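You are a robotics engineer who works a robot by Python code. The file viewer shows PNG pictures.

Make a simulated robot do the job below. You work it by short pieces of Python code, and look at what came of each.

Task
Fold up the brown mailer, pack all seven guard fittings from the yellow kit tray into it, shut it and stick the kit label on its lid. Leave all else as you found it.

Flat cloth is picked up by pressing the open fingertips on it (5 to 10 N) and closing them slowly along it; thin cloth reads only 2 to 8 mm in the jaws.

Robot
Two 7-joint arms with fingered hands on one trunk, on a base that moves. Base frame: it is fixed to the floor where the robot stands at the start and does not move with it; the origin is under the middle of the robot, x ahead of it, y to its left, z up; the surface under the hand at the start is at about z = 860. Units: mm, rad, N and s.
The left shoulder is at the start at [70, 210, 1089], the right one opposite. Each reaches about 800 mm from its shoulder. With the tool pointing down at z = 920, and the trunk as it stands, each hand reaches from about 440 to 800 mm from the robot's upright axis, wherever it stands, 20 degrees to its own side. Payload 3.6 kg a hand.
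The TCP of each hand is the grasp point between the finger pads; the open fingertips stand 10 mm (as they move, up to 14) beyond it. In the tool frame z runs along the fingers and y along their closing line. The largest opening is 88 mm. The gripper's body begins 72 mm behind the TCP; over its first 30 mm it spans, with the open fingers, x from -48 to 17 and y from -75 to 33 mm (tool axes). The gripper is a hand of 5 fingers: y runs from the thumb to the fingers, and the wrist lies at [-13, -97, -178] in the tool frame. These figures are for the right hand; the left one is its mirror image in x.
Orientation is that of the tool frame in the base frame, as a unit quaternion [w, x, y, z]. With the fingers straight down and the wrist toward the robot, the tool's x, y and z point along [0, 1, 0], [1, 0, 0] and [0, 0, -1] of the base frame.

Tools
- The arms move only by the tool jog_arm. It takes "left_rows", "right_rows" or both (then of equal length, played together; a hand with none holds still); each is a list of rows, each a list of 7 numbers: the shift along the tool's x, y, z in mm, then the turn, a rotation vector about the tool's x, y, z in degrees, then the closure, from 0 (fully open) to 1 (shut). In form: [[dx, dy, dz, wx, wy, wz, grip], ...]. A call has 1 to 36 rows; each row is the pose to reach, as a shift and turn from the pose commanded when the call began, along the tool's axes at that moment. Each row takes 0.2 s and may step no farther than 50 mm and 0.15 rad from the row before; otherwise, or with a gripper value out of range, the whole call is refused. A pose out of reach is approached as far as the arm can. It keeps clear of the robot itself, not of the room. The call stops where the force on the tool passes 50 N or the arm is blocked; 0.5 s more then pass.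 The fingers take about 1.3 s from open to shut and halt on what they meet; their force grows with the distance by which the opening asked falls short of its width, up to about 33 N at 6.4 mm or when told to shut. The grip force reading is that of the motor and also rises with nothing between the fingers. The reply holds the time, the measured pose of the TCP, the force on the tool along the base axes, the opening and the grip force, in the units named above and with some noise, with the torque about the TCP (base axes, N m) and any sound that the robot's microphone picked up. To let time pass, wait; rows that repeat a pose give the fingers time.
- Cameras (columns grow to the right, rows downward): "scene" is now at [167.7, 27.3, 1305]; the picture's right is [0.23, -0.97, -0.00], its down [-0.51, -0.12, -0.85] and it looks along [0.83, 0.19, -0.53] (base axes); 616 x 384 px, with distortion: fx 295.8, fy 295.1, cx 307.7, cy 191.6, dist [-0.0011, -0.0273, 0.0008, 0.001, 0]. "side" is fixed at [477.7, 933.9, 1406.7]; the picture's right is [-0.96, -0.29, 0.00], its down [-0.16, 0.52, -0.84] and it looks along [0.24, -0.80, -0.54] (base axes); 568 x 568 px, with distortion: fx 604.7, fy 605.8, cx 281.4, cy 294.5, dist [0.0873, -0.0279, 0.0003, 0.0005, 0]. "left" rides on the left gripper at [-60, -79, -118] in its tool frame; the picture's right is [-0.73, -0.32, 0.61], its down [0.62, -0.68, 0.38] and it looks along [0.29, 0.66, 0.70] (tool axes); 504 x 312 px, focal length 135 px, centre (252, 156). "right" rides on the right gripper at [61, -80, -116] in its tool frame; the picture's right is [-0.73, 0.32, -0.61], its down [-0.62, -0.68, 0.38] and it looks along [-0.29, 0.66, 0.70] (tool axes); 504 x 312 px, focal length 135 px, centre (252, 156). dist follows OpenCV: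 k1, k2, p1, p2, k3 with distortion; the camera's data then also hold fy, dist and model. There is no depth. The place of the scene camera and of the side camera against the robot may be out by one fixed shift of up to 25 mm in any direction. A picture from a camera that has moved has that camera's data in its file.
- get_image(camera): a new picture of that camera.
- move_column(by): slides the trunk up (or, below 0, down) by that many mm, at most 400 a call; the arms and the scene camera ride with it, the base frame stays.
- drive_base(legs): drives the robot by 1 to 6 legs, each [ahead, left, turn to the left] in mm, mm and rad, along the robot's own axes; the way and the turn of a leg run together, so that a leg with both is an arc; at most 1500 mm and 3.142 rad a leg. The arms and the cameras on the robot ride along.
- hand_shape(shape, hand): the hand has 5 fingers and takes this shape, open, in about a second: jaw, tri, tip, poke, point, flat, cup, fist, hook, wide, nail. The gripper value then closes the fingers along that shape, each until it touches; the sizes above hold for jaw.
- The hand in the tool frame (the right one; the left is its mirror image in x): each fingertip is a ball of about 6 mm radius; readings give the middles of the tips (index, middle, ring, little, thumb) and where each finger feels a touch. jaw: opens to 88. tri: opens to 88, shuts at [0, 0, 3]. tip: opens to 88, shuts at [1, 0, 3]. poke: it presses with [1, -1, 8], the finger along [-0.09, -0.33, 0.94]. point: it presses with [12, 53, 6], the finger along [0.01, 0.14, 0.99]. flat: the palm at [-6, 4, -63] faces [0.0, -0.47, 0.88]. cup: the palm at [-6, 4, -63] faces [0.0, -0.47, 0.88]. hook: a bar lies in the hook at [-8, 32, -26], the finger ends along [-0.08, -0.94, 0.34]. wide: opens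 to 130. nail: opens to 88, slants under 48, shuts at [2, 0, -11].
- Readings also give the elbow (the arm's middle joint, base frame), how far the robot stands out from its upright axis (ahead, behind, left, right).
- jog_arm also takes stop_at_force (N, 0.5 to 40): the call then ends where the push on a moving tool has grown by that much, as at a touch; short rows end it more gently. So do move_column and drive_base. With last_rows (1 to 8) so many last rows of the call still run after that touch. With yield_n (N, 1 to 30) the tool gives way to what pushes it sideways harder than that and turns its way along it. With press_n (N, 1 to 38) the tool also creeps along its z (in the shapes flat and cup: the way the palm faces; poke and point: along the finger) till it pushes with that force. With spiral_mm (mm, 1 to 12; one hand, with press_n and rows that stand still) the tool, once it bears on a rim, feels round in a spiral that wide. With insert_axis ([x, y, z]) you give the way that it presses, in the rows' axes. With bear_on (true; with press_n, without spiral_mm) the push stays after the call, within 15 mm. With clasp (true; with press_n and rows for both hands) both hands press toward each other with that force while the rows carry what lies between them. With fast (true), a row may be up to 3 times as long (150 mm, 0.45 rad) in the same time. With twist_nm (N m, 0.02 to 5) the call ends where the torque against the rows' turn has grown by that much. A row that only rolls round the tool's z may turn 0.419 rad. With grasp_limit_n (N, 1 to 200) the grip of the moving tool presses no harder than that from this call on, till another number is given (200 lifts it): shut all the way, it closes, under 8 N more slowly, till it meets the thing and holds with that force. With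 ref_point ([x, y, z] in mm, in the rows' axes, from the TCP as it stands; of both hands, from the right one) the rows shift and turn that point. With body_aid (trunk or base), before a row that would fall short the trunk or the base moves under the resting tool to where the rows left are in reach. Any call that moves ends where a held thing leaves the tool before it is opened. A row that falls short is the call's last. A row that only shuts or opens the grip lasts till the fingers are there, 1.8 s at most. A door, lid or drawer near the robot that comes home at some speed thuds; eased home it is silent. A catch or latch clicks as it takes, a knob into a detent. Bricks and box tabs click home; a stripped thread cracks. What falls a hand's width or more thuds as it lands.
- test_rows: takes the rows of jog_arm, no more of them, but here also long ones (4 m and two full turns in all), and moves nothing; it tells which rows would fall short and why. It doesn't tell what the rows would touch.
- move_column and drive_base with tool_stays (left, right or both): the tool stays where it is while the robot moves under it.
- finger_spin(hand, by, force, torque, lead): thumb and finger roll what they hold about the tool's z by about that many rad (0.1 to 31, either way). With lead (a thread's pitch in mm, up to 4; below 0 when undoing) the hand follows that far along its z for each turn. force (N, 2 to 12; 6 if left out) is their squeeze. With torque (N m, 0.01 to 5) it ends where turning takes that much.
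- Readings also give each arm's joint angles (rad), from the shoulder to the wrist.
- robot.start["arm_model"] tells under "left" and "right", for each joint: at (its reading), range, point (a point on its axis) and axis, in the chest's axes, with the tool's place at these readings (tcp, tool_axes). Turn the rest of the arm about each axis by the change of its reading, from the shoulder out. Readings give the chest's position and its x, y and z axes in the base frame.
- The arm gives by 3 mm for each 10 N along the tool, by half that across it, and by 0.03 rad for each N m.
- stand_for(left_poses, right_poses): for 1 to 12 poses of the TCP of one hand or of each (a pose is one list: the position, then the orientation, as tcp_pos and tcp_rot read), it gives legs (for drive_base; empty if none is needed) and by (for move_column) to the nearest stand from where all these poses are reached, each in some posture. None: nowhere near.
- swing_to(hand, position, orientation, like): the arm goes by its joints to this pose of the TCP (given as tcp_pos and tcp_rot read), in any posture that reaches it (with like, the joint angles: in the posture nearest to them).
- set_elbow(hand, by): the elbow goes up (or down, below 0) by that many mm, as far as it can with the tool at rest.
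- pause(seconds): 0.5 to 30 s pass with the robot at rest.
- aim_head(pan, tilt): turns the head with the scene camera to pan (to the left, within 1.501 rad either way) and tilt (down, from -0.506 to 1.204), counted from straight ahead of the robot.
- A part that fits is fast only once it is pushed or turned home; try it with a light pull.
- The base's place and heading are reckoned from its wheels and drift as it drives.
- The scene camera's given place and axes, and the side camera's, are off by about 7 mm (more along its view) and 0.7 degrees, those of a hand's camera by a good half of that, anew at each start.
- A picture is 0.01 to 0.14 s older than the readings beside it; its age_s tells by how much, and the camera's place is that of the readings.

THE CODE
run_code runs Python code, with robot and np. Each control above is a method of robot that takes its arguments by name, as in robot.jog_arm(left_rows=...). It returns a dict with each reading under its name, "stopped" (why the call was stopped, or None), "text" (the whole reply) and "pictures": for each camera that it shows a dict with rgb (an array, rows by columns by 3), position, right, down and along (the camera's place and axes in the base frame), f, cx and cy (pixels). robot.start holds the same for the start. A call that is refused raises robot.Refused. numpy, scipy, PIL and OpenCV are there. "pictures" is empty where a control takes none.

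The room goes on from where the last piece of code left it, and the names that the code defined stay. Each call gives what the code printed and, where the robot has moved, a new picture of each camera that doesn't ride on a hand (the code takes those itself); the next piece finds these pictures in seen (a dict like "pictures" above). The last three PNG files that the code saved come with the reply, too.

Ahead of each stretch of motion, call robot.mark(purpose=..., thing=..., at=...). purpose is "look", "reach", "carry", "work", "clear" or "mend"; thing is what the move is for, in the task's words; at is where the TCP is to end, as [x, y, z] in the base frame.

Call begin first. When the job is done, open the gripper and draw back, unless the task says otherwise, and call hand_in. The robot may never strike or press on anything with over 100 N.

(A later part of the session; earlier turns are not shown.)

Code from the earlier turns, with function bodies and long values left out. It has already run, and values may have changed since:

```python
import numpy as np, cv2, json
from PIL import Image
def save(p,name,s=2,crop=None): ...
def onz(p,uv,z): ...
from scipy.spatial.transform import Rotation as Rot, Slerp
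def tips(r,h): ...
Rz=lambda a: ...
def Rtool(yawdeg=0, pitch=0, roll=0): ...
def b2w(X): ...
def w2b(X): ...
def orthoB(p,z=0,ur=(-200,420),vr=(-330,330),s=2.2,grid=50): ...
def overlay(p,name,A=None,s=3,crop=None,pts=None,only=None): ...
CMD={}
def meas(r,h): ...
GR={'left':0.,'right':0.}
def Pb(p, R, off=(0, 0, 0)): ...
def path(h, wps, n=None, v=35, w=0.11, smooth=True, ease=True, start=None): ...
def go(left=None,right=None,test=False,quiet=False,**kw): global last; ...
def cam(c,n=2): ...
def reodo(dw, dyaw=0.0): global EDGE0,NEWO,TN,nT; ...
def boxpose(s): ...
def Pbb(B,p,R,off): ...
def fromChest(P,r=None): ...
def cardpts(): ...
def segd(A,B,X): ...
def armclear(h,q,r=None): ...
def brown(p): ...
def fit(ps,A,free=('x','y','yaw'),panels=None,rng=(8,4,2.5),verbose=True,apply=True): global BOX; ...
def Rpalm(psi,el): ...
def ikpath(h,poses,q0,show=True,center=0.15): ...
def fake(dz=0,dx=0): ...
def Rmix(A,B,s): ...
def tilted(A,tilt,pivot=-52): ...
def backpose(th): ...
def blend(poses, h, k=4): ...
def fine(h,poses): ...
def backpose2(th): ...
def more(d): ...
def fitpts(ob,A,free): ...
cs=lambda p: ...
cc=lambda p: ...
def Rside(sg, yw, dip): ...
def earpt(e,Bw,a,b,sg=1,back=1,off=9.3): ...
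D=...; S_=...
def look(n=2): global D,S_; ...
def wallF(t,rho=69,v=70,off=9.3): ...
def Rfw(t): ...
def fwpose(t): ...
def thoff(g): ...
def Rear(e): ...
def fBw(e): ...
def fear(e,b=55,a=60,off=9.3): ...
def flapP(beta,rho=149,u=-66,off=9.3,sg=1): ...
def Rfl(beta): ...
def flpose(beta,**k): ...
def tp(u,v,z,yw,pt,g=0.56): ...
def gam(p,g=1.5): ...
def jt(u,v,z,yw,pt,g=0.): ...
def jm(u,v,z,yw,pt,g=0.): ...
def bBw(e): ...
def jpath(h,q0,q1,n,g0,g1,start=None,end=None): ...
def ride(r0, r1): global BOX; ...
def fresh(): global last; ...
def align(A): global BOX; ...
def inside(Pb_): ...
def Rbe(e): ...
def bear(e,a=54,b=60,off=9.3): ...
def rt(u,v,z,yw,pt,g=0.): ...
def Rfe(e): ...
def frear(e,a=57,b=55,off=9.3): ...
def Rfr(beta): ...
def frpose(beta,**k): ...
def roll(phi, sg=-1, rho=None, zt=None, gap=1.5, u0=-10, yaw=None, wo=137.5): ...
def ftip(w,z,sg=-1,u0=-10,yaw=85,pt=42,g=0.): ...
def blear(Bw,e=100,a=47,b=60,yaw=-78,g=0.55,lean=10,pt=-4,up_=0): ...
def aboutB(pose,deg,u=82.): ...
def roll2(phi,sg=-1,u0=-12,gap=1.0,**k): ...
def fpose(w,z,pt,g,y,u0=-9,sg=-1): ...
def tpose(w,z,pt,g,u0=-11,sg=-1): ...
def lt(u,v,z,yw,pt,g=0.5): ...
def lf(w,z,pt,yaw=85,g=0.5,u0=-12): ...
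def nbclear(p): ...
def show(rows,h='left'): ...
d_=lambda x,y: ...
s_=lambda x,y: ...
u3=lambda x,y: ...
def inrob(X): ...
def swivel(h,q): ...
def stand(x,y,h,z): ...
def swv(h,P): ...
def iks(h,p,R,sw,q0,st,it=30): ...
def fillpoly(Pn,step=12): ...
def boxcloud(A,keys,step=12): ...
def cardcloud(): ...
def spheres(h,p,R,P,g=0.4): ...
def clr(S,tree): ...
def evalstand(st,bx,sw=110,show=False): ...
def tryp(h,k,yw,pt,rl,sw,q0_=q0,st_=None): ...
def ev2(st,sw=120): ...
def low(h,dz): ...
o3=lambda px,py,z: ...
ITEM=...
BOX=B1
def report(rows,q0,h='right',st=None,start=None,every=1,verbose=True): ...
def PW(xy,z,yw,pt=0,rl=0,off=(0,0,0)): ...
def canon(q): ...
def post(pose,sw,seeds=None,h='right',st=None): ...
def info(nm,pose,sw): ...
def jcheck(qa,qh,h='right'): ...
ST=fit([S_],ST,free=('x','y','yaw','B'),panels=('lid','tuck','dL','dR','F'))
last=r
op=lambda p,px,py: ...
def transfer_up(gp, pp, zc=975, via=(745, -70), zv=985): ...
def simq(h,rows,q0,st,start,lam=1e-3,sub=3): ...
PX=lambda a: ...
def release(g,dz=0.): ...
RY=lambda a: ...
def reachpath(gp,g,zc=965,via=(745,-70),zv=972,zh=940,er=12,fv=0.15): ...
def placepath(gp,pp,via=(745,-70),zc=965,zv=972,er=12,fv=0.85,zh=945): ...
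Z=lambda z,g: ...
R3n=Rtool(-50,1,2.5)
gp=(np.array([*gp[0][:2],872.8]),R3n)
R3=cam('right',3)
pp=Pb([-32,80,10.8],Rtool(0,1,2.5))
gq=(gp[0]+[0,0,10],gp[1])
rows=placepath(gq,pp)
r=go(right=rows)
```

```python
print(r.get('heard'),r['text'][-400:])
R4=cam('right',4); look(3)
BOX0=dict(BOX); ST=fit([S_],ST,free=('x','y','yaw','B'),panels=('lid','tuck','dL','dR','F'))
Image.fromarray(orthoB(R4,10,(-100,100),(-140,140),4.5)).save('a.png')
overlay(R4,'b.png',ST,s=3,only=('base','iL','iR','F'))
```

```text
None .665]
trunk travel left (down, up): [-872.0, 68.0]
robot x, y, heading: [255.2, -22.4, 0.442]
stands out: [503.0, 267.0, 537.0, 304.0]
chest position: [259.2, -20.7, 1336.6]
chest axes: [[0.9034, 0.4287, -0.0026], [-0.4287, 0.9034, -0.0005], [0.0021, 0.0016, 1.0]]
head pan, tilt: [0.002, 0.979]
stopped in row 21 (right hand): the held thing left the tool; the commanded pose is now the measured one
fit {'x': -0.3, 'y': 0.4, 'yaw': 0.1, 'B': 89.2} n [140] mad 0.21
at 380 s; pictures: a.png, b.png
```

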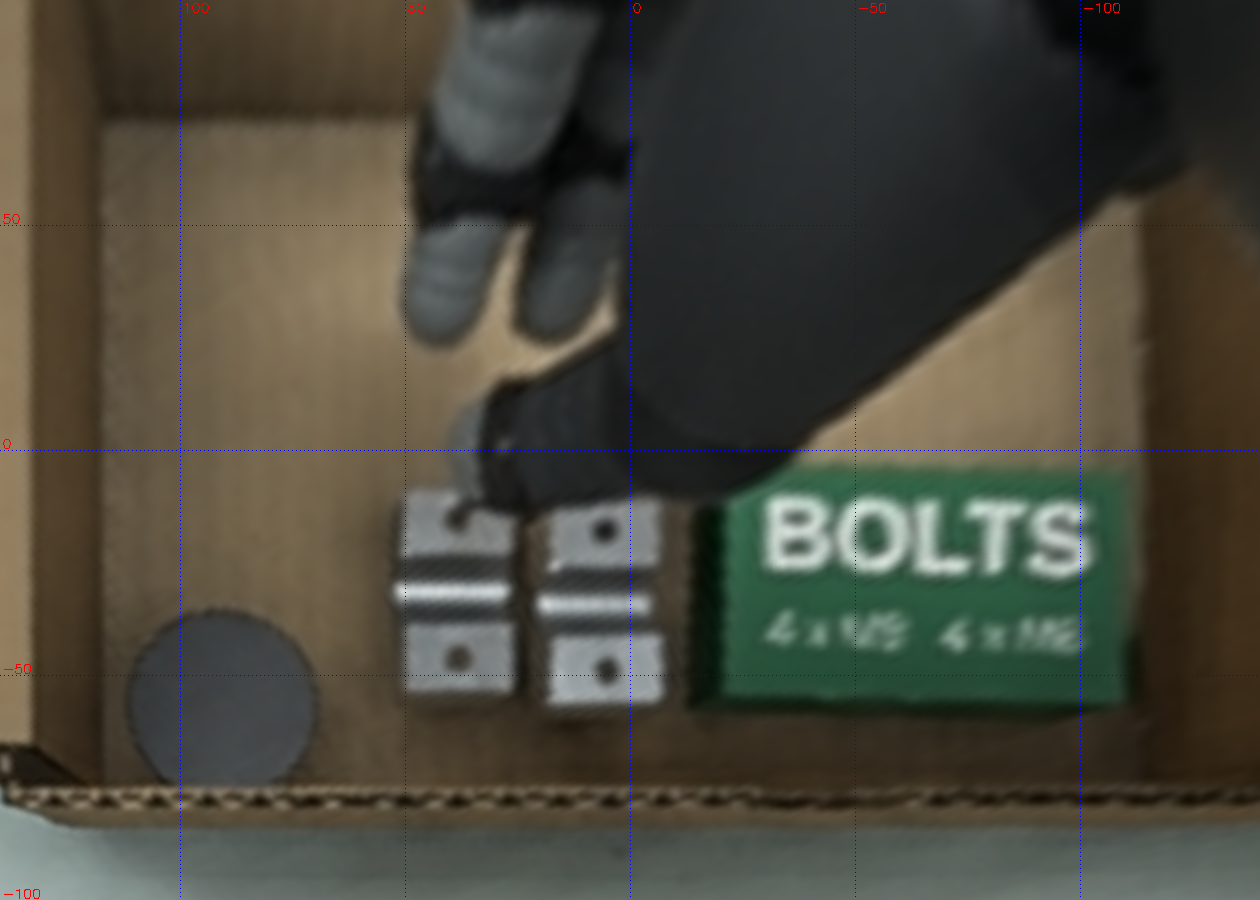

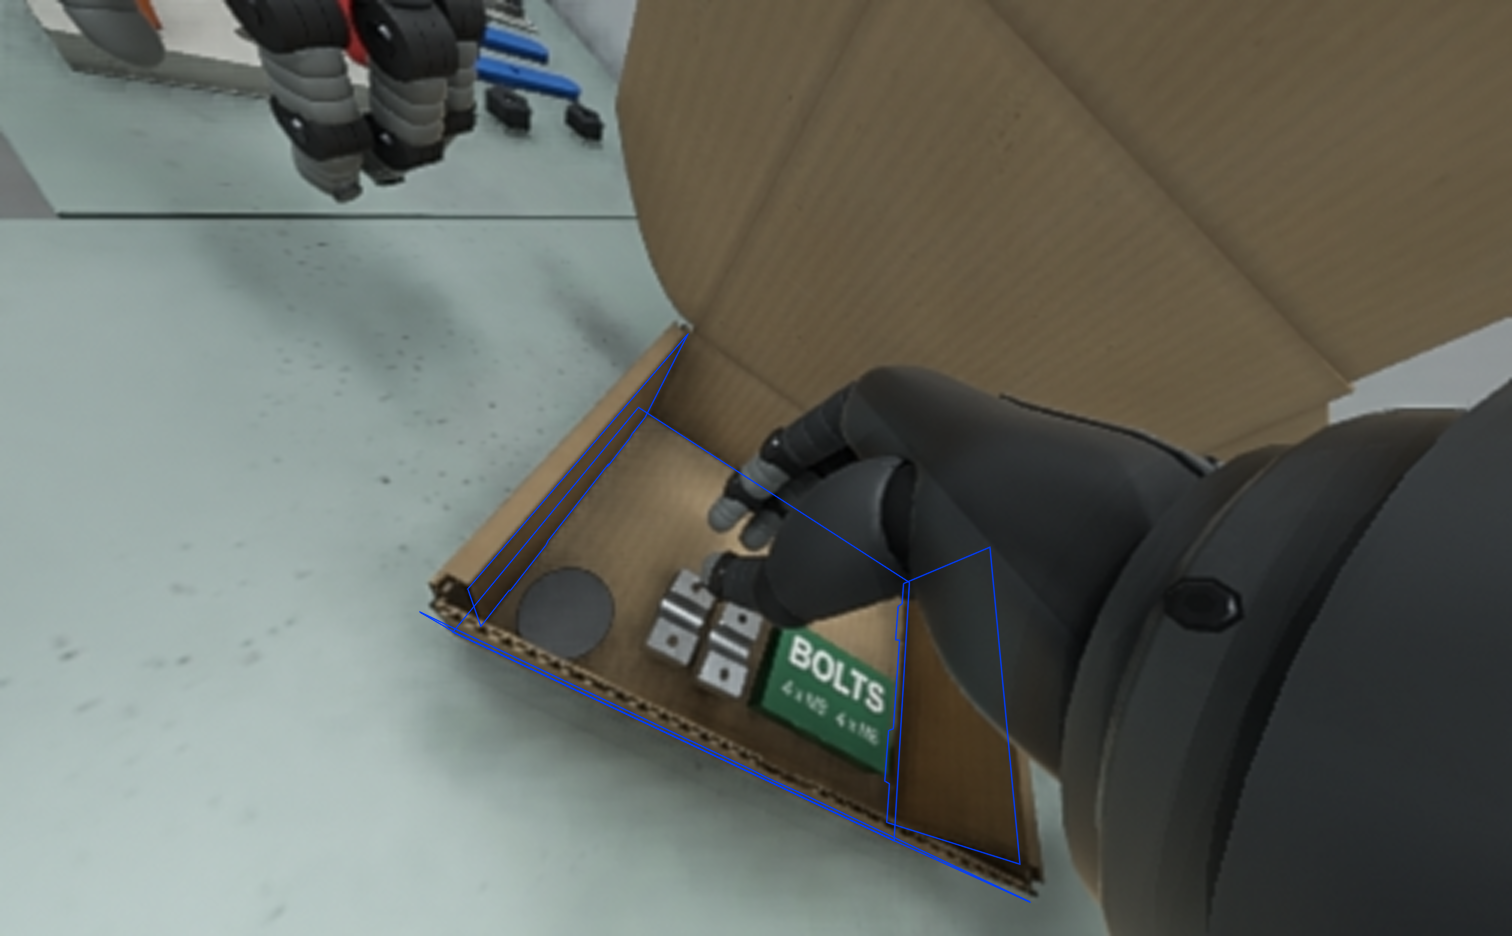

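```python
THo=np.array([0.4,-49.7,1.2])
def tp(u,v,z,yw=-30,pt=3,rl=8): return Pb([u,v,z],Rtool(yw,pt,rl),THo)
for yw,rl in ((-30,8),(-30,15),(-25,12),(-40,15)):
    rows=path('right',[(*tp(-66,100,95,yw*0.7,3,rl+6),0.1),(*tp(-70,106,55,yw,3,rl),0.),(*tp(-72.5,108.5,19,yw,3,rl),0.)],v=35)
    print(yw,rl); q1=report(rows,last['right_joint angles'],verbose=False)
    p,R=rows[-1][:2]; print('  tips',[w2b(p+R@np.array(t)).round().tolist() for t in ((7,46.6,2.5),(-8,50,3.5),(0,-35,-45),(17,30,-60),(61,-80,-116))])
    _=go(right=rows,test=True)
print(tips(last,'left'))
```

```text
-30 8
=> emax 0.0 card 113 lid 51 wall -1 disp 226 dqmax 0.13 margin 0.03 d 415-505 sw_end 109 [ 1.27 -0.26 -2.26  1.34  0.76 -1.36  2.55]
  tips [[14.0, 66.0, 24.0], [9.0, 51.0, 21.0], [-65.0, 96.0, 65.0], [-3.0, 77.0, 86.0], [-82.0, 165.0, 142.0]]
every row is in reach
right fingertips at the last pose, as now bent (base frame): [[617.0, 268.0, 883.0], [618.0, 253.0, 882.0], [600.0, 234.0, 928.0], [598.0, 224.0, 932.0], [600.0, 261.0, 882.0]]
-30 15
=> emax 0.0 card 107 lid 51 wall -5 disp 226 dqmax 0.15 margin 0.03 d 414-492 sw_end 104 [ 1.24 -0.18 -2.22  1.42  0.59 -1.36  2.65]
  tips [[14.0, 65.0, 24.0], [9.0, 51.0, 20.0], [-68.0, 92.0, 64.0], [-7.0, 70.0, 86.0], [-90.0, 152.0, 146.0]]
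every row is in reach
right fingertips at the last pose, as now bent (base frame): [[617.0, 268.0, 884.0], [618.0, 253.0, 881.0], [600.0, 228.0, 924.0], [598.0, 218.0, 927.0], [600.0, 261.0, 882.0]]
-25 12
=> emax 0.0 card 107 lid 50 wall -1 disp 226 dqmax 0.13 margin 0.03 d 415-494 sw_end 101 [ 1.21 -0.16 -2.18  1.4   0.56 -1.35  2.51]
  tips [[17.0, 73.0, 24.0], [14.0, 58.0, 20.0], [-66.0, 94.0, 65.0], [-2.0, 79.0, 86.0], [-91.0, 156.0, 145.0]]
every row is in reach
right fingertips at the last pose, as now bent (base frame): [[616.0, 273.0, 883.0], [619.0, 258.0, 881.0], [603.0, 234.0, 926.0], [602.0, 224.0, 930.0], [600.0, 265.0, 882.0]]
-40 15
=> emax 0.0 card 110 lid 57 wall -8 disp 223 dqmax 0.20 margin 0.03 d 414-499 sw_end 113 [ 1.3  -0.28 -2.33  1.38  0.8  -1.38  2.84]
  tips [[5.0, 51.0, 24.0], [-2.0, 38.0, 20.0], [-71.0, 91.0, 64.0], [-15.0, 59.0, 86.0], [-82.0, 154.0, 146.0]]
every row is in reach
right fingertips at the last pose, as now bent (base frame): [[617.0, 258.0, 884.0], [616.0, 243.0, 881.0], [593.0, 222.0, 924.0], [590.0, 212.0, 927.0], [599.0, 254.0, 882.0]]
[[ 561.26  372.39  996.66]
 [ 573.27  378.98  997.2 ]
 [ 585.85  384.46 1000.18]
 [ 597.49  390.6  1009.9 ]
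 [ 539.31  424.59  991.06]]
at 380 s; pictures: scene, side
```

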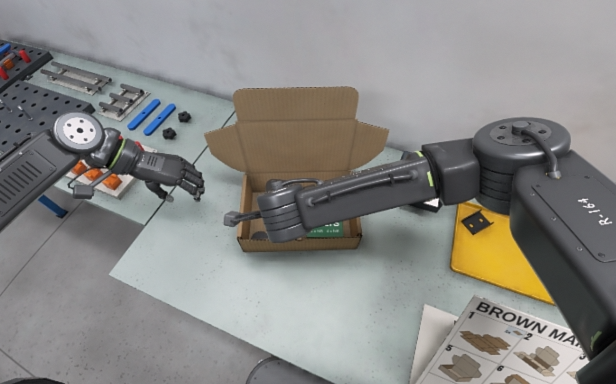

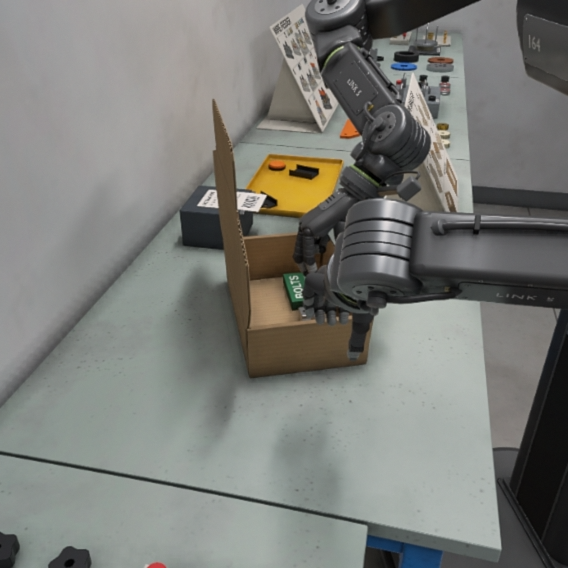

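```python
YW,RL=-27,9
rows=path('right',[(*tp(-64,96,95,YW*0.7,3,RL+5),0.),(*tp(-69,105,55,YW,3,RL),0.),(*tp(-72,108,19,YW,3,RL),0.)],v=30)
robot.mark(purpose='mend',thing='guard fitting (orange disc)',at=[float(x) for x in rows[-1][0]])
r=go(right=rows,grasp_limit_n=14); print(r['right_fingertips'])
R4=cam('right',3); save(R4,'a.png',s=3); look(2); save(S_,'b.png',s=5,crop=(200,130,420,280))
```

```text
t=383.7 stopped=None
 right joints allow a turn about the tool's z of: [0.524, -3.316]
 right: tcpB=[-27.42  85.85  21.5 ] cmdB=[-28.28  84.61  22.69] F_B=[-0.01 -0.22  0.8 ] w=80.9 g=0.1
   idx=[19.87 69.65 23.04] mid=[13.8  56.38 21.12] thumb=[-71.28 109.18  17.83] q=[1.189, -0.178, -2.142, 1.361, 0.597, -1.407, 2.456] elb=[618.4, 6.0, 1212.5]
[[7.4, 49.4, 2.4], [-7.3, 50.1, 2.1], [-20.3, -5.9, -45.7], [-29.6, -7.1, -51.8], [0.1, -49.8, 0.9]]
at 385 s; pictures: scene, side, a.png, b.png
```

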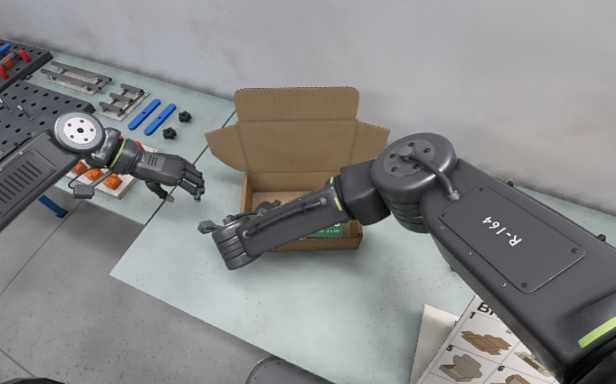

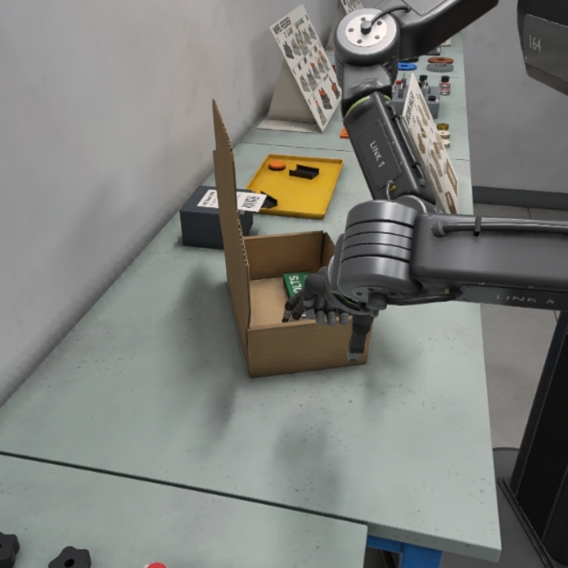

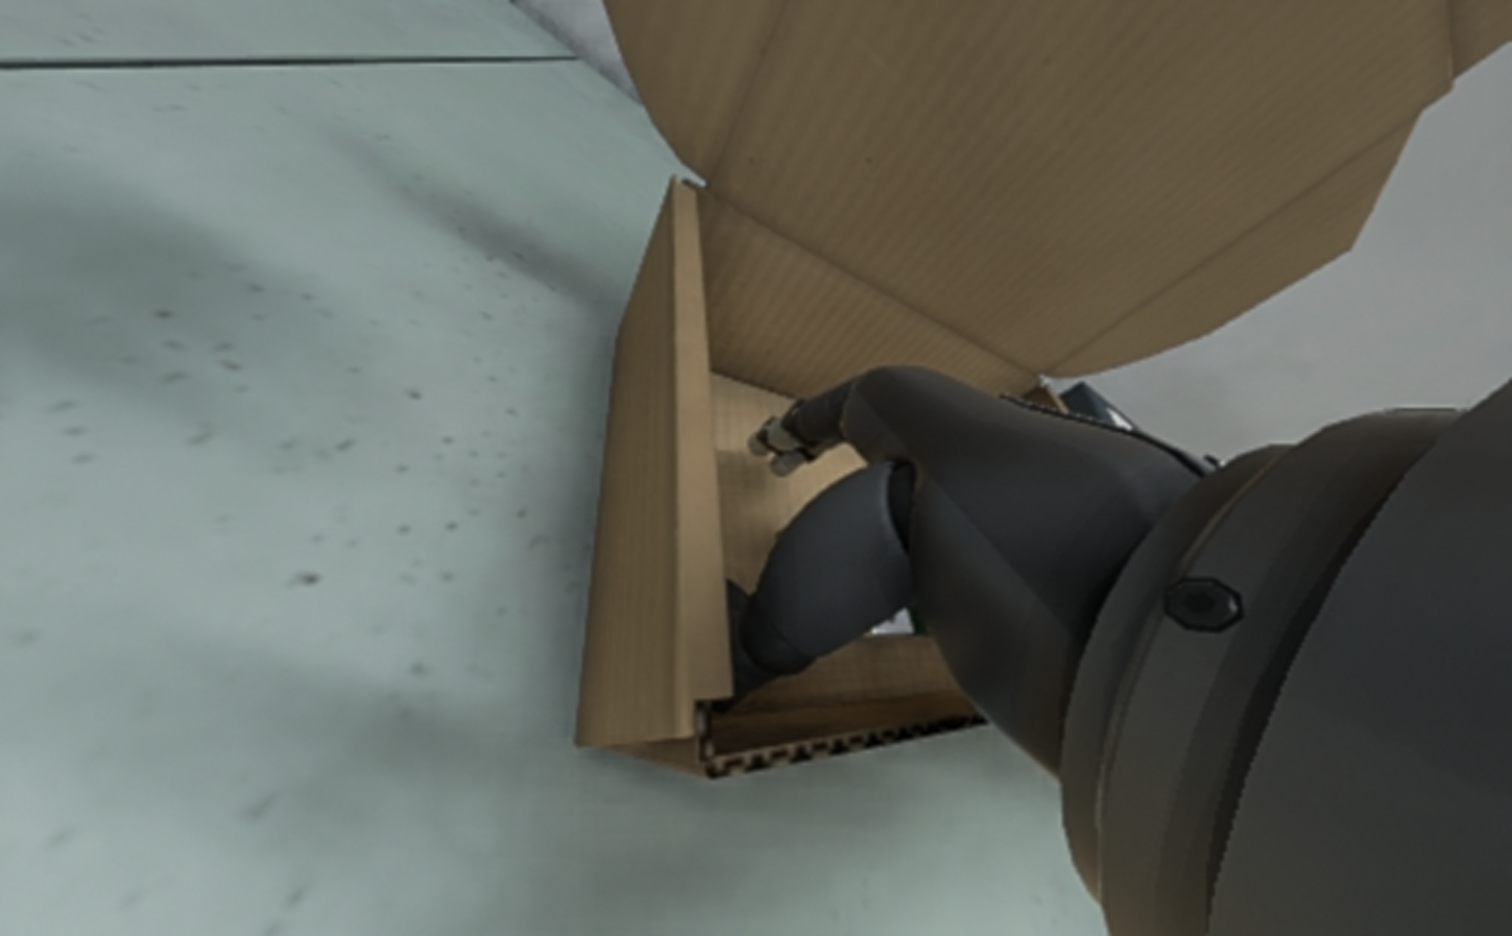

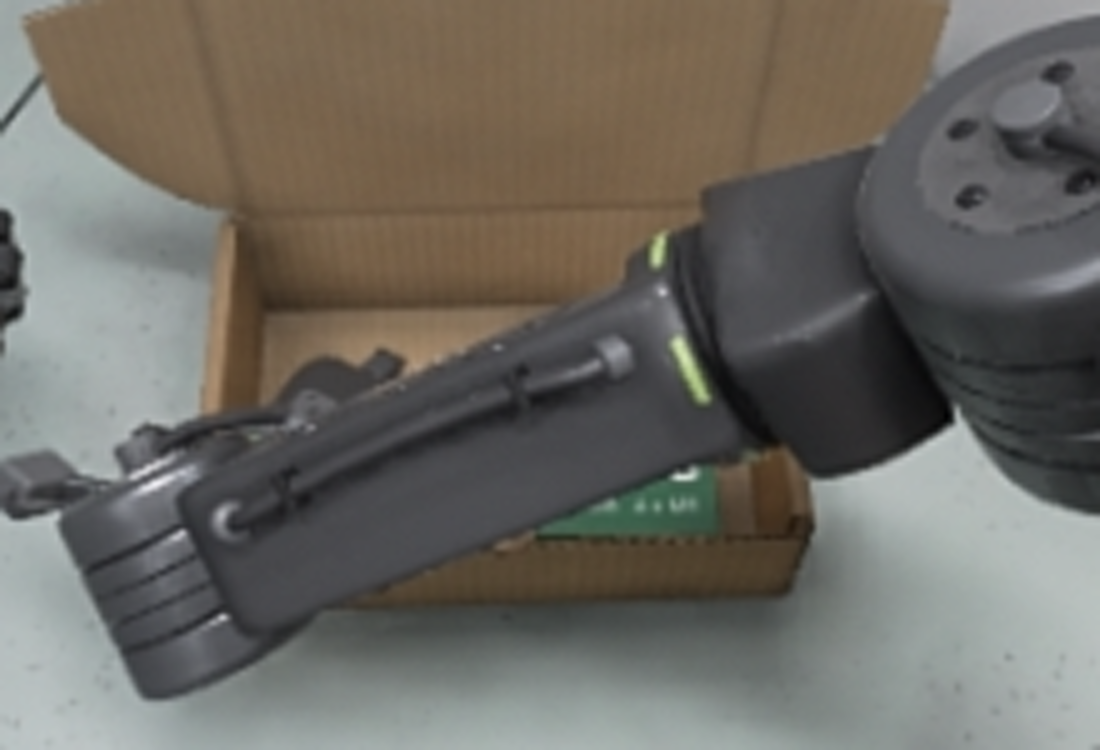

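```python
rows=[(*tp(-72,108,z,YW,3,RL),0.) for z in (17.5,16.5,16.5,16.5)]+[(*tp(-72+18*s,108-14*s,16.5,YW,3,RL),0.) for s in (.1,.3,.55,.8,1,1)]
r=go(right=rows,press_n=3); print(r['right_fingertips'])
R4=cam('right',3); save(R4,'a.png',s=3)
```

```text
t=389.7 stopped=None
 right joints allow a turn about the tool's z of: [0.698, -3.142]
 right: tcpB=[-10.43  71.66  18.5 ] cmdB=[-10.43  71.66  18.5 ] F_B=[-1.04 -0.24 -1.1 ] w=78.8 g=0.1
   idx=[36.89 55.53 20.04] mid=[30.84 42.25 18.13] thumb=[-52.91  92.63  14.74] q=[1.194, -0.141, -2.138, 1.342, 0.586, -1.361, 2.424] elb=[628.9, -4.5, 1212.4]
[[7.4, 49.4, 2.4], [-7.3, 50.1, 2.1], [-20.3, -5.9, -45.7], [-29.6, -7.1, -51.8], [-1.3, -47.5, 0.9]]
at 390 s; pictures: scene, side, a.png
```

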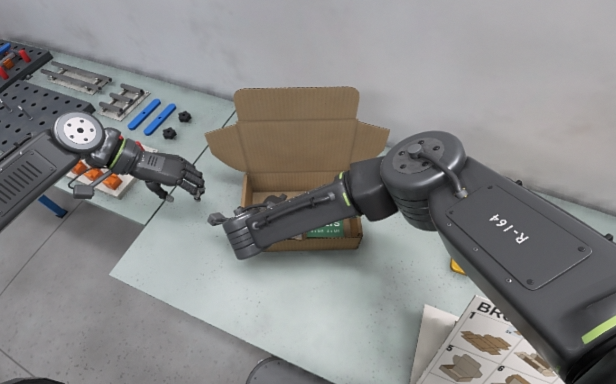

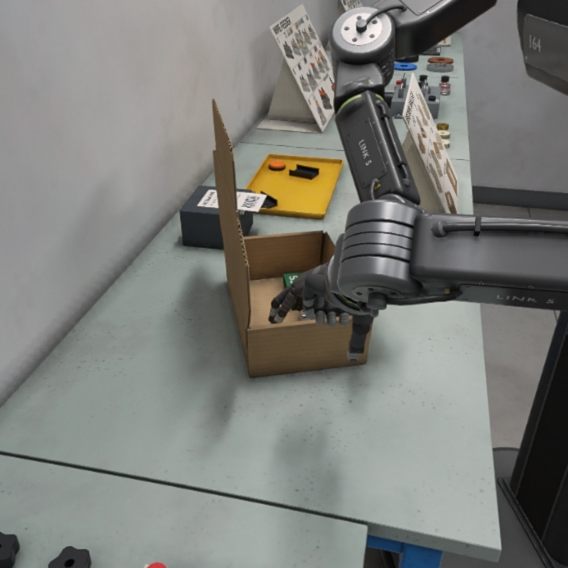

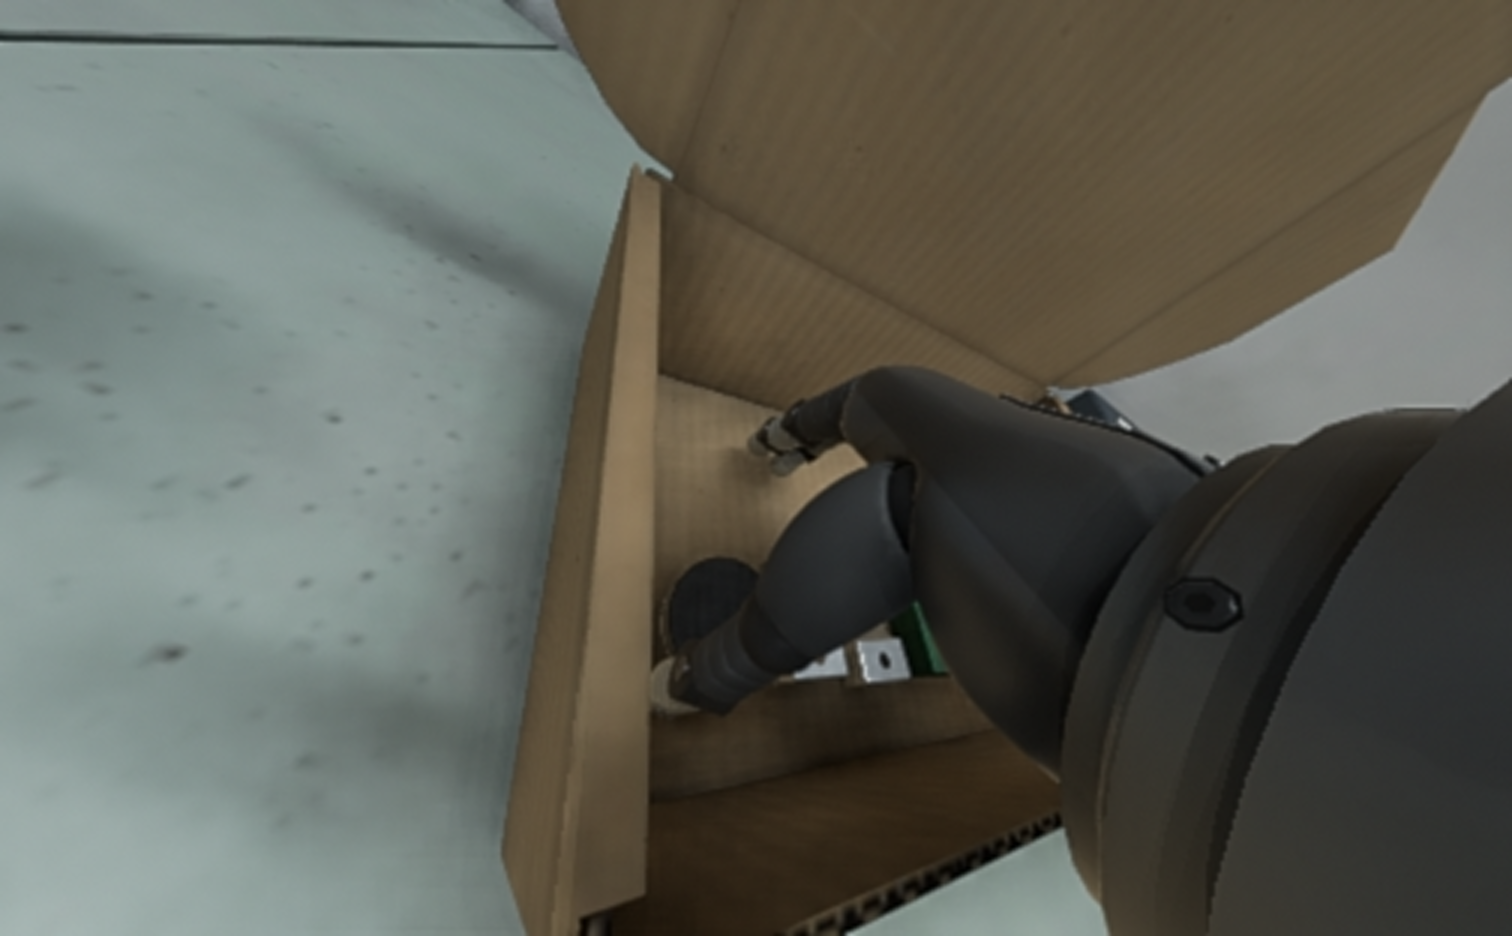

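```python
def reachpath(gp,g,zc=965,via=(745,-70),zv=972,zh=940,er=12,fv=0.15,Rexit=None):
    p0,R0=CMD['right']; g0=GR['right']; R1=R0 if Rexit is None else Rexit
    Rm=lambda s:R1@Rot.from_rotvec(Rot.from_matrix(R1.T@gp[1]).as_rotvec()*s).as_matrix()
    a=np.array([*p0[:2],925]); a2=np.array([*p0[:2],zc])+Rz(BOX['yaw'])@[0,-8,0]; b=np.array([*via,zv]); c=np.array([*gp[0][:2],gp[0][2]+30]); m=c+(b-c)*[.17,.17,0]; m[2]=zh
    Rx=lambda s:R0@Rot.from_rotvec(Rot.from_matrix(R0.T@R1).as_rotvec()*s).as_matrix()
    rows=path('right',[(a,Rx(.15),g0),(a2,Rx(.6)@RY(er/2),g0),(b,Rm(fv)@RY(er),g),(m,Rm(0.88),g),(c,gp[1],g),(gp[0]+[0,0,3],gp[1],g)],v=42,w=0.13)
    return rows+[(*gp,g)]
print(CMD['right'][0],GR)
Rex=Rz(BOX['yaw'])@Rtool(0,2,6)
for yw,rl in ((54,-8),(44,-8),(38,-8),(38,-3),(34,-5)):
    gp=PW(ITEM['br1'][0],874,yw,1,rl); rows=reachpath(gp,0.38,via=(745,-60),zh=950,er=3,fv=0.1,Rexit=Rex); print(yw,rl); report(rows,last['right_joint angles'],verbose=False)
```

```text
[631.5 260.2 881.5] {'left': 0.5, 'right': 0.0}
54 -8
=> emax 0.0 card 51 lid 34 wall 15 disp 32 dqmax 0.29 margin 0.03 d 320-495 sw_end 127 [ 1.23  1.19 -2.12  1.49  0.39 -0.05  0.91]
44 -8
=> emax 0.0 card 51 lid 34 wall 15 disp 32 dqmax 0.23 margin 0.03 d 319-495 sw_end 127 [ 1.23  1.19 -2.13  1.55  0.08 -0.21  1.35]
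38 -8
=> emax 0.0 card 51 lid 34 wall 15 disp 32 dqmax 0.20 margin 0.03 d 319-495 sw_end 127 [ 1.26  1.17 -2.18  1.58  0.05 -0.31  1.49]
38 -3
=> emax 0.0 card 51 lid 34 wall 15 disp 32 dqmax 0.22 margin 0.03 d 319-495 sw_end 127 [ 1.23  1.19 -2.12  1.53  0.15 -0.19  1.42]
34 -5
=> emax 0.0 card 51 lid 34 wall 15 disp 32 dqmax 0.20 margin 0.03 d 319-495 sw_end 127 [ 1.26  1.17 -2.17  1.57  0.08 -0.31  1.55]
at 390 s; pictures: none, as the robot has not moved
```

```python
gp=PW(ITEM['br1'][0]+np.array([-0.81,0.59])*6,874.3,40,1,-7); rows=reachpath(gp,0.38,via=(745,-60),zh=950,er=4,fv=0.1,Rexit=Rex); report(rows,last['right_joint angles'],verbose=False)
robot.mark(purpose='reach',thing='guard fitting (black bracket)',at=[float(x) for x in gp[0]])
r=go(right=rows+[(*gp,1.)]*4,grasp_limit_n=12)
print(r['right_tcp_pos'],gp[0],r['right_fingertips'],r['right_contact_force'])
look(2); save(cam('right',2),'a.png',s=4,crop=(150,80,380,260)); save(S_,'b.png',s=5,crop=(200,130,420,280))
```

```text
=> emax 0.0 card 51 lid 34 wall 15 disp 32 dqmax 0.21 margin 0.03 d 320-496 sw_end 127 [ 1.25  1.18 -2.16  1.58  0.05 -0.27  1.46]
Traceback (most recent call last):
  File "code176", line 4, in <module>
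    r=go(right=rows+[(*gp,1.)]*4,grasp_limit_n=12)
  File "code12", line 73, in go
    r=robot.jog_arm(**a,**kw); last=r; LOG.append(r)
Refused: row 9 steps farther than a row can; nothing moved
at 390 s; pictures: scene, side
```

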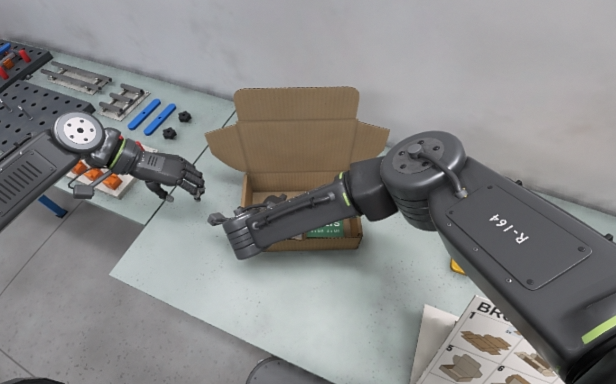

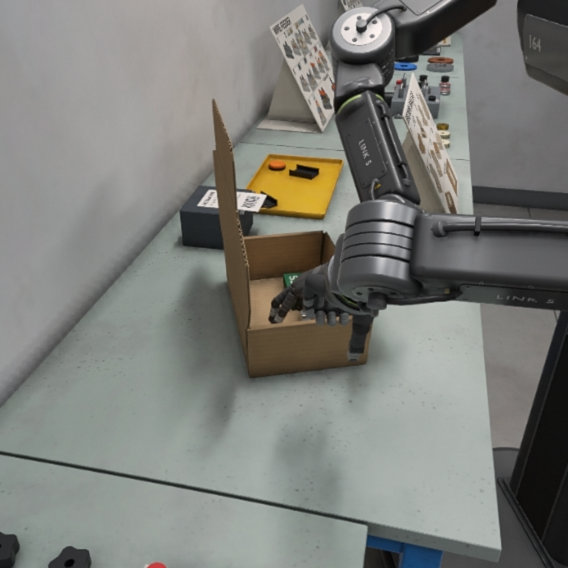

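```python
path0=path
def steps(rows,start):
    W=[start]+list(rows); return max(np.linalg.norm(b[0]-a[0]) for a,b in zip(W,W[1:])),max(Rot.from_matrix(a[1].T@b[1]).magnitude() for a,b in zip(W,W[1:]))
def path(h,wps,n=None,start=None,**kw):
    rows=path0(h,wps,n=n,start=start,**kw)
    while True:
        d,a=steps(rows,start or CMD[h])
        if d<48 and a<0.145: return rows
        rows=path0(h,wps,n=len(rows)+1,start=start,**kw)
rows=reachpath(gp,0.38,via=(745,-60),zh=950,er=4,fv=0.1,Rexit=Rex); report(rows,last['right_joint angles'],verbose=False); print(len(rows))
r=go(right=rows+[(*gp,1.)]*4,grasp_limit_n=12)
print(r['right_tcp_pos'],gp[0],r['right_fingertips'],r['right_contact_force'])
look(2); save(cam('right',2),'a.png',s=4,crop=(150,80,380,260)); save(S_,'b.png',s=5,crop=(200,130,420,280))
```

```text
=> emax 0.0 card 49 lid 33 wall 15 disp 30 dqmax 0.19 margin 0.03 d 321-497 sw_end 127 [ 1.25  1.18 -2.15  1.58  0.06 -0.28  1.45]
21
t=397.9 stopped=None
 left_mean force: [-0.16, -0.25, 0.18]
 right_mean force: [0.56, 0.61, 2.51]
 right_touch: [[10.3, 21.0, 9.2], -, -, -, [0.9, -25.8, 2.5]]
 right joints allow a turn about the tool's z of: [2.793, -5.411]
 right: tcpB=[ -27.22 -421.91   11.7 ] cmdB=[ -28.26 -421.46   11.3 ] F_B=[0.5 0.3 3.1] w=41.1 g=9.6
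   idx=[  -7.69 -410.82    7.12] mid=[  -0.77 -424.07    9.06] thumb=[ -57.25 -428.97    7.96] q=[1.138, 1.208, -1.995, 1.588, 0.215, -0.281, 1.243] elb=[634.2, -383.3, 1268.3]
[851.4, -182.0, 874.7] [ 850.27 -182.09  874.3 ] [[7.4, 21.3, 4.1], [-7.1, 25.4, 3.9], [-21.6, -5.9, -47.0], [-30.1, -6.8, -51.4], [-0.4, -30.9, 3.3]] [0.3, 0.5, 3.1]
at 398 s; pictures: scene, side, a.png, b.png
```

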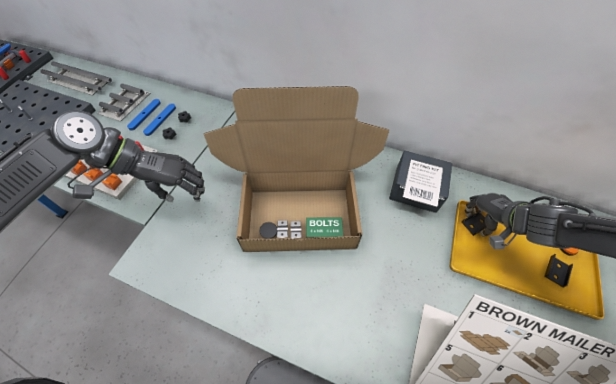

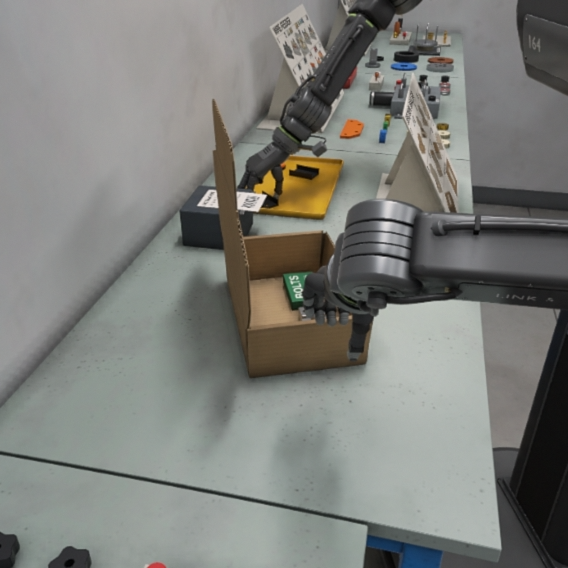

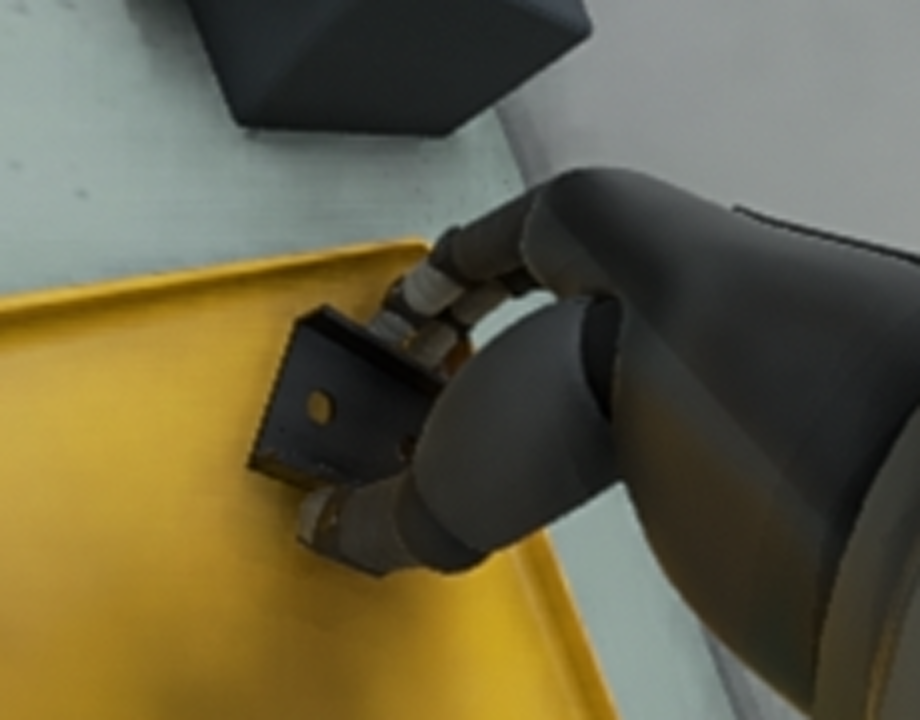

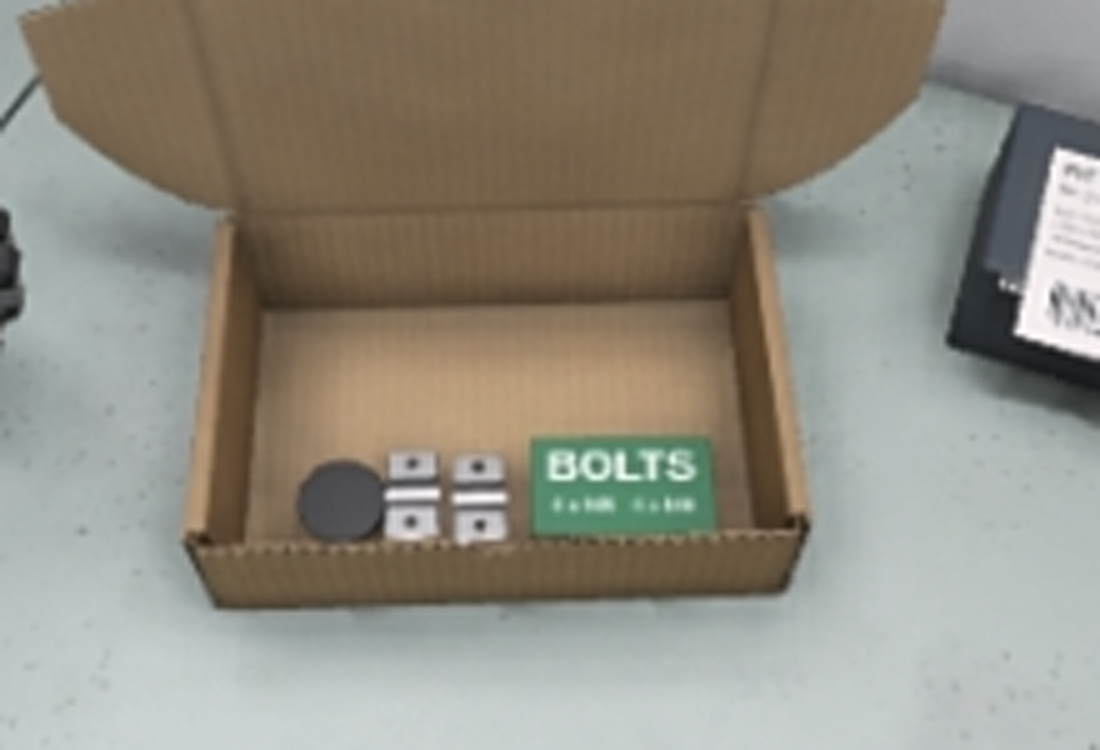

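```python
robot.mark(purpose='carry',thing='guard fitting (black bracket)',at=[float(x) for x in b2w([27,-60,12])])
r=go(right=[(gp[0]+[0,0,d],gp[1],1.) for d in (1.5,4,10,18,22)])
print(r['right_tcp_pos'],r['right_fingertips'],r['right_contact_force'])
R5=cam('right',3); save(R5,'a.png',s=4,crop=(150,80,380,260))
```

```text
t=399.8 stopped=None
 right_touch: [[7.0, 16.1, 3.8], [-7.5, 20.2, 3.2], -, -, [-0.5, -24.5, 3.4]]
 right joints allow a turn about the tool's z of: [2.618, -0.349]
 right: tcpB=[ -28.55 -422.9    32.  ] cmdB=[ -28.26 -421.46   33.3 ] F_B=[-0.99 -0.15 -0.8 ] w=34.7 g=12.1
   idx=[ -10.52 -412.07   27.81] mid=[  -4.77 -425.62   30.02] thumb=[ -56.48 -430.32   28.52] q=[1.244, 1.246, -2.066, 1.653, 0.318, -0.302, 1.152] elb=[630.7, -394.2, 1285.6]
[850.7, -183.5, 895.0] [[7.4, 19.8, 3.6], [-7.2, 22.7, 3.1], [-21.4, -5.5, -55.0], [-31.2, -4.8, -59.5], [-1.2, -28.9, 3.3]] [-0.8, -0.6, -0.8]
at 400 s; pictures: scene, side, a.png
```

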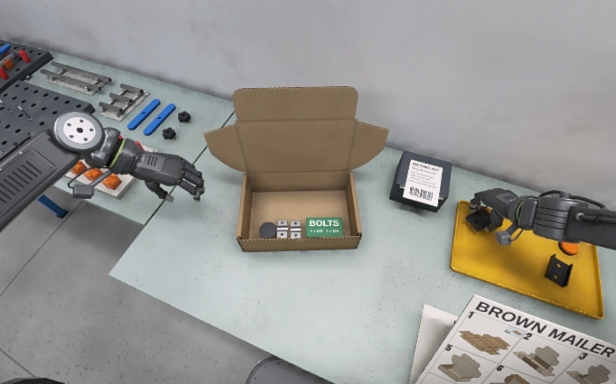

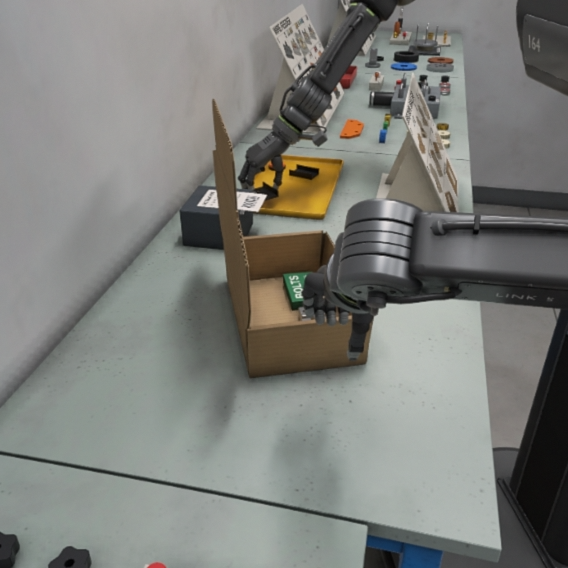

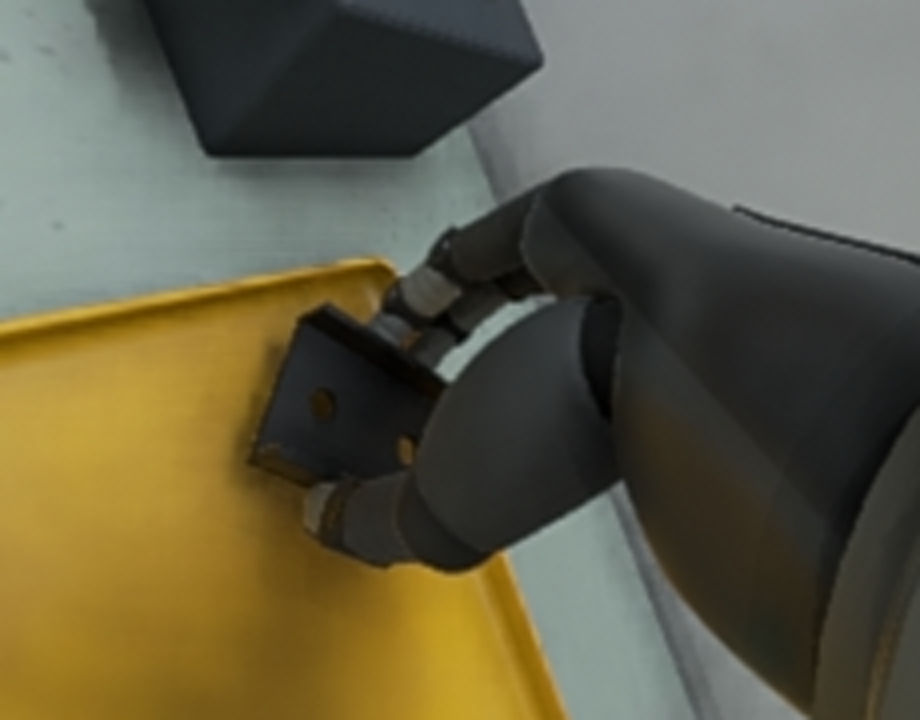

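```python
c4=lambda x,y:np.array([[150+(x+.5)/4-.5,80+(y+.5)/4-.5]])
pm,Rm_=meas(last,'right'); H=[onz(R5,c4(*a),887)[0] for a in ((321,403),(405,450))]; cen=(H[0]+H[1])/2; ax=H[1]-H[0]
print(np.round(H,1),np.linalg.norm(ax),'axis',np.degrees(np.arctan2(ax[1],ax[0])),'in tool',(Rm_.T@(cen-pm)).round(1))
off=Rm_.T@(cen-pm); dy=np.degrees(np.arctan2(ax[1],ax[0]))+90-40
Rp=Rtool(-dy,1,-7); o_=Rp@off; pp=Pb([30-o_[0],-66-o_[1],12.2],Rp); print(dy,w2b(pp[0]))
gq=(gp[0]+[0,0,12],gp[1])
rows=placepath(gq,pp,via=(750,-75),zh=955,er=8,fv=0.7); q1=report(rows,last['right_joint angles'],every=2)
```

```text
[[ 841.2 -178.9  887. ]
 [ 865.9 -199.   887. ]] 31.89693953869062 axis -39.20057364119312 in tool [-5.  -1.4  8.6]
10.799426358806883 [ 32.38 -60.29  12.2 ]
0 [ 850. -182.  909.] [ 1.29  1.27 -2.08  1.69  0.37 -0.33  1.09] e0 sw120 card100(10) lid229(18) wall227(19) disp58 dq0.06 d440
2 [ 827. -157.  957.] [ 1.38  1.35 -2.04  1.93  0.46 -0.56  1.07] e0 sw113 card105(11) lid201(21) wall213(19) disp59 dq0.15 d389
4 [ 769. -108.  970.] [ 1.29  1.31 -1.97  2.16  0.33 -0.82  1.38] e0 sw108 card73(19) lid162(21) wall174(19) disp41 dq0.16 d334
6 [746. -45. 972.] [ 1.25  1.12 -1.91  2.19  0.32 -1.05  1.58] e0 sw102 card60(13) lid113(21) wall118(24) disp54 dq0.12 d325
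8 [741.  42. 971.] [ 1.25  0.8  -1.86  2.07  0.4  -1.25  1.68] e0 sw95 card85(11) lid51(21) wall47(24) disp57 dq0.16 d356
10 [738. 124. 969.] [ 1.26  0.51 -1.83  1.85  0.5  -1.34  1.72] e0 sw92 card115(9) lid15(21) wall28(23) disp92 dq0.13 d406
12 [734. 161. 959.] [ 1.27  0.35 -1.86  1.7   0.55 -1.38  1.74] e0 sw93 card126(4) lid1(21) wall47(23) disp118 dq0.06 d438
14 [732. 164. 892.] [ 1.18  0.24 -1.95  1.49  0.49 -1.29  1.78] e0 sw95 card98(4) lid-0(21) wall20(21) disp105 dq0.08 d479
16 [732. 164. 875.] [ 1.16  0.22 -1.97  1.44  0.47 -1.25  1.79] e0 sw96 card91(4) lid-0(21) wall20(21) disp103 dq0.01 d488
=> emax 0.0 card 60 lid -1 wall 20 disp 41 dqmax 0.16 margin 0.04 d 322-488 sw_end 96 [ 1.16  0.22 -1.97  1.44  0.47 -1.25  1.79]
at 400 s; pictures: none, as the robot has not moved
```

```python
def placepath(gp,pp,via=(745,-70),zc=965,zv=972,er=12,fv=0.85,zh=945,du=0):
    Rm=lambda s:gp[1]@Rot.from_rotvec(Rot.from_matrix(gp[1].T@pp[1]).as_rotvec()*s).as_matrix(); Rb=Rz(BOX['yaw'])
    a=np.array([*gp[0][:2],gp[0][2]+30]); b=np.array([*via,zv]); c=np.array([*pp[0][:2],918])+Rb@[du*.3,0,0]; c2=np.array([*pp[0][:2],zc])+Rb@[du,-6,0]; m=a+(b-a)*[.2,.2,0]; m[2]=zh
    rows=path('right',[(a,gp[1],1.),(m,Rm(0.15),1.),(b,Rm(fv)@RY(er),1.),(c2,pp[1]@RY(er/2),1.),(c,pp[1],1.),(pp[0]+[0,0,14],pp[1],1.),(pp[0]+[0,0,4],pp[1],1.)],v=40,w=0.13)
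    return rows+[(*pp,1.)]
rows=placepath(gq,pp,via=(745,-75),zh=955,er=8,fv=0.7,du=-16); q1=report(rows,last['right_joint angles'],verbose=False)
r=go(right=rows); print(r['right_fingertips'],r['right_contact_force'])
save(cam('right',2),'a.png',s=3); look(2); save(D,'c.png',s=5,crop=(200,180,400,370))
```

```text
=> emax 0.0 card 55 lid -1 wall 19 disp 43 dqmax 0.17 margin 0.03 d 317-488 sw_end 99 [ 1.19  0.21 -2.01  1.44  0.5  -1.24  1.82]
t=404.3 stopped=None
 right_touch: [[7.1, 16.9, 3.8], [-7.2, 19.2, 2.6], -, -, [0.0, -24.6, 3.3]]
 right joints allow a turn about the tool's z of: [1.222, -1.222]
 right: tcpB=[ 31.37 -63.01  11.4 ] cmdB=[ 32.38 -60.29  12.2 ] F_B=[-0.28 -0.3  -1.  ] w=34.1 g=11.6
   idx=[ 52.16 -59.86   7.21] mid=[ 52.34 -74.57   9.51] thumb=[  2.72 -59.28   7.87] q=[1.236, 0.197, -2.096, 1.456, 0.534, -1.206, 1.888] elb=[680.5, -93.5, 1220.3]
[[7.4, 19.8, 3.6], [-7.2, 22.7, 3.1], [-20.8, -4.1, -55.8], [-31.2, -5.4, -60.0], [-1.2, -28.9, 3.3]] [-0.1, -0.4, -1.0]
at 404 s; pictures: scene, side, a.png, c.png
```

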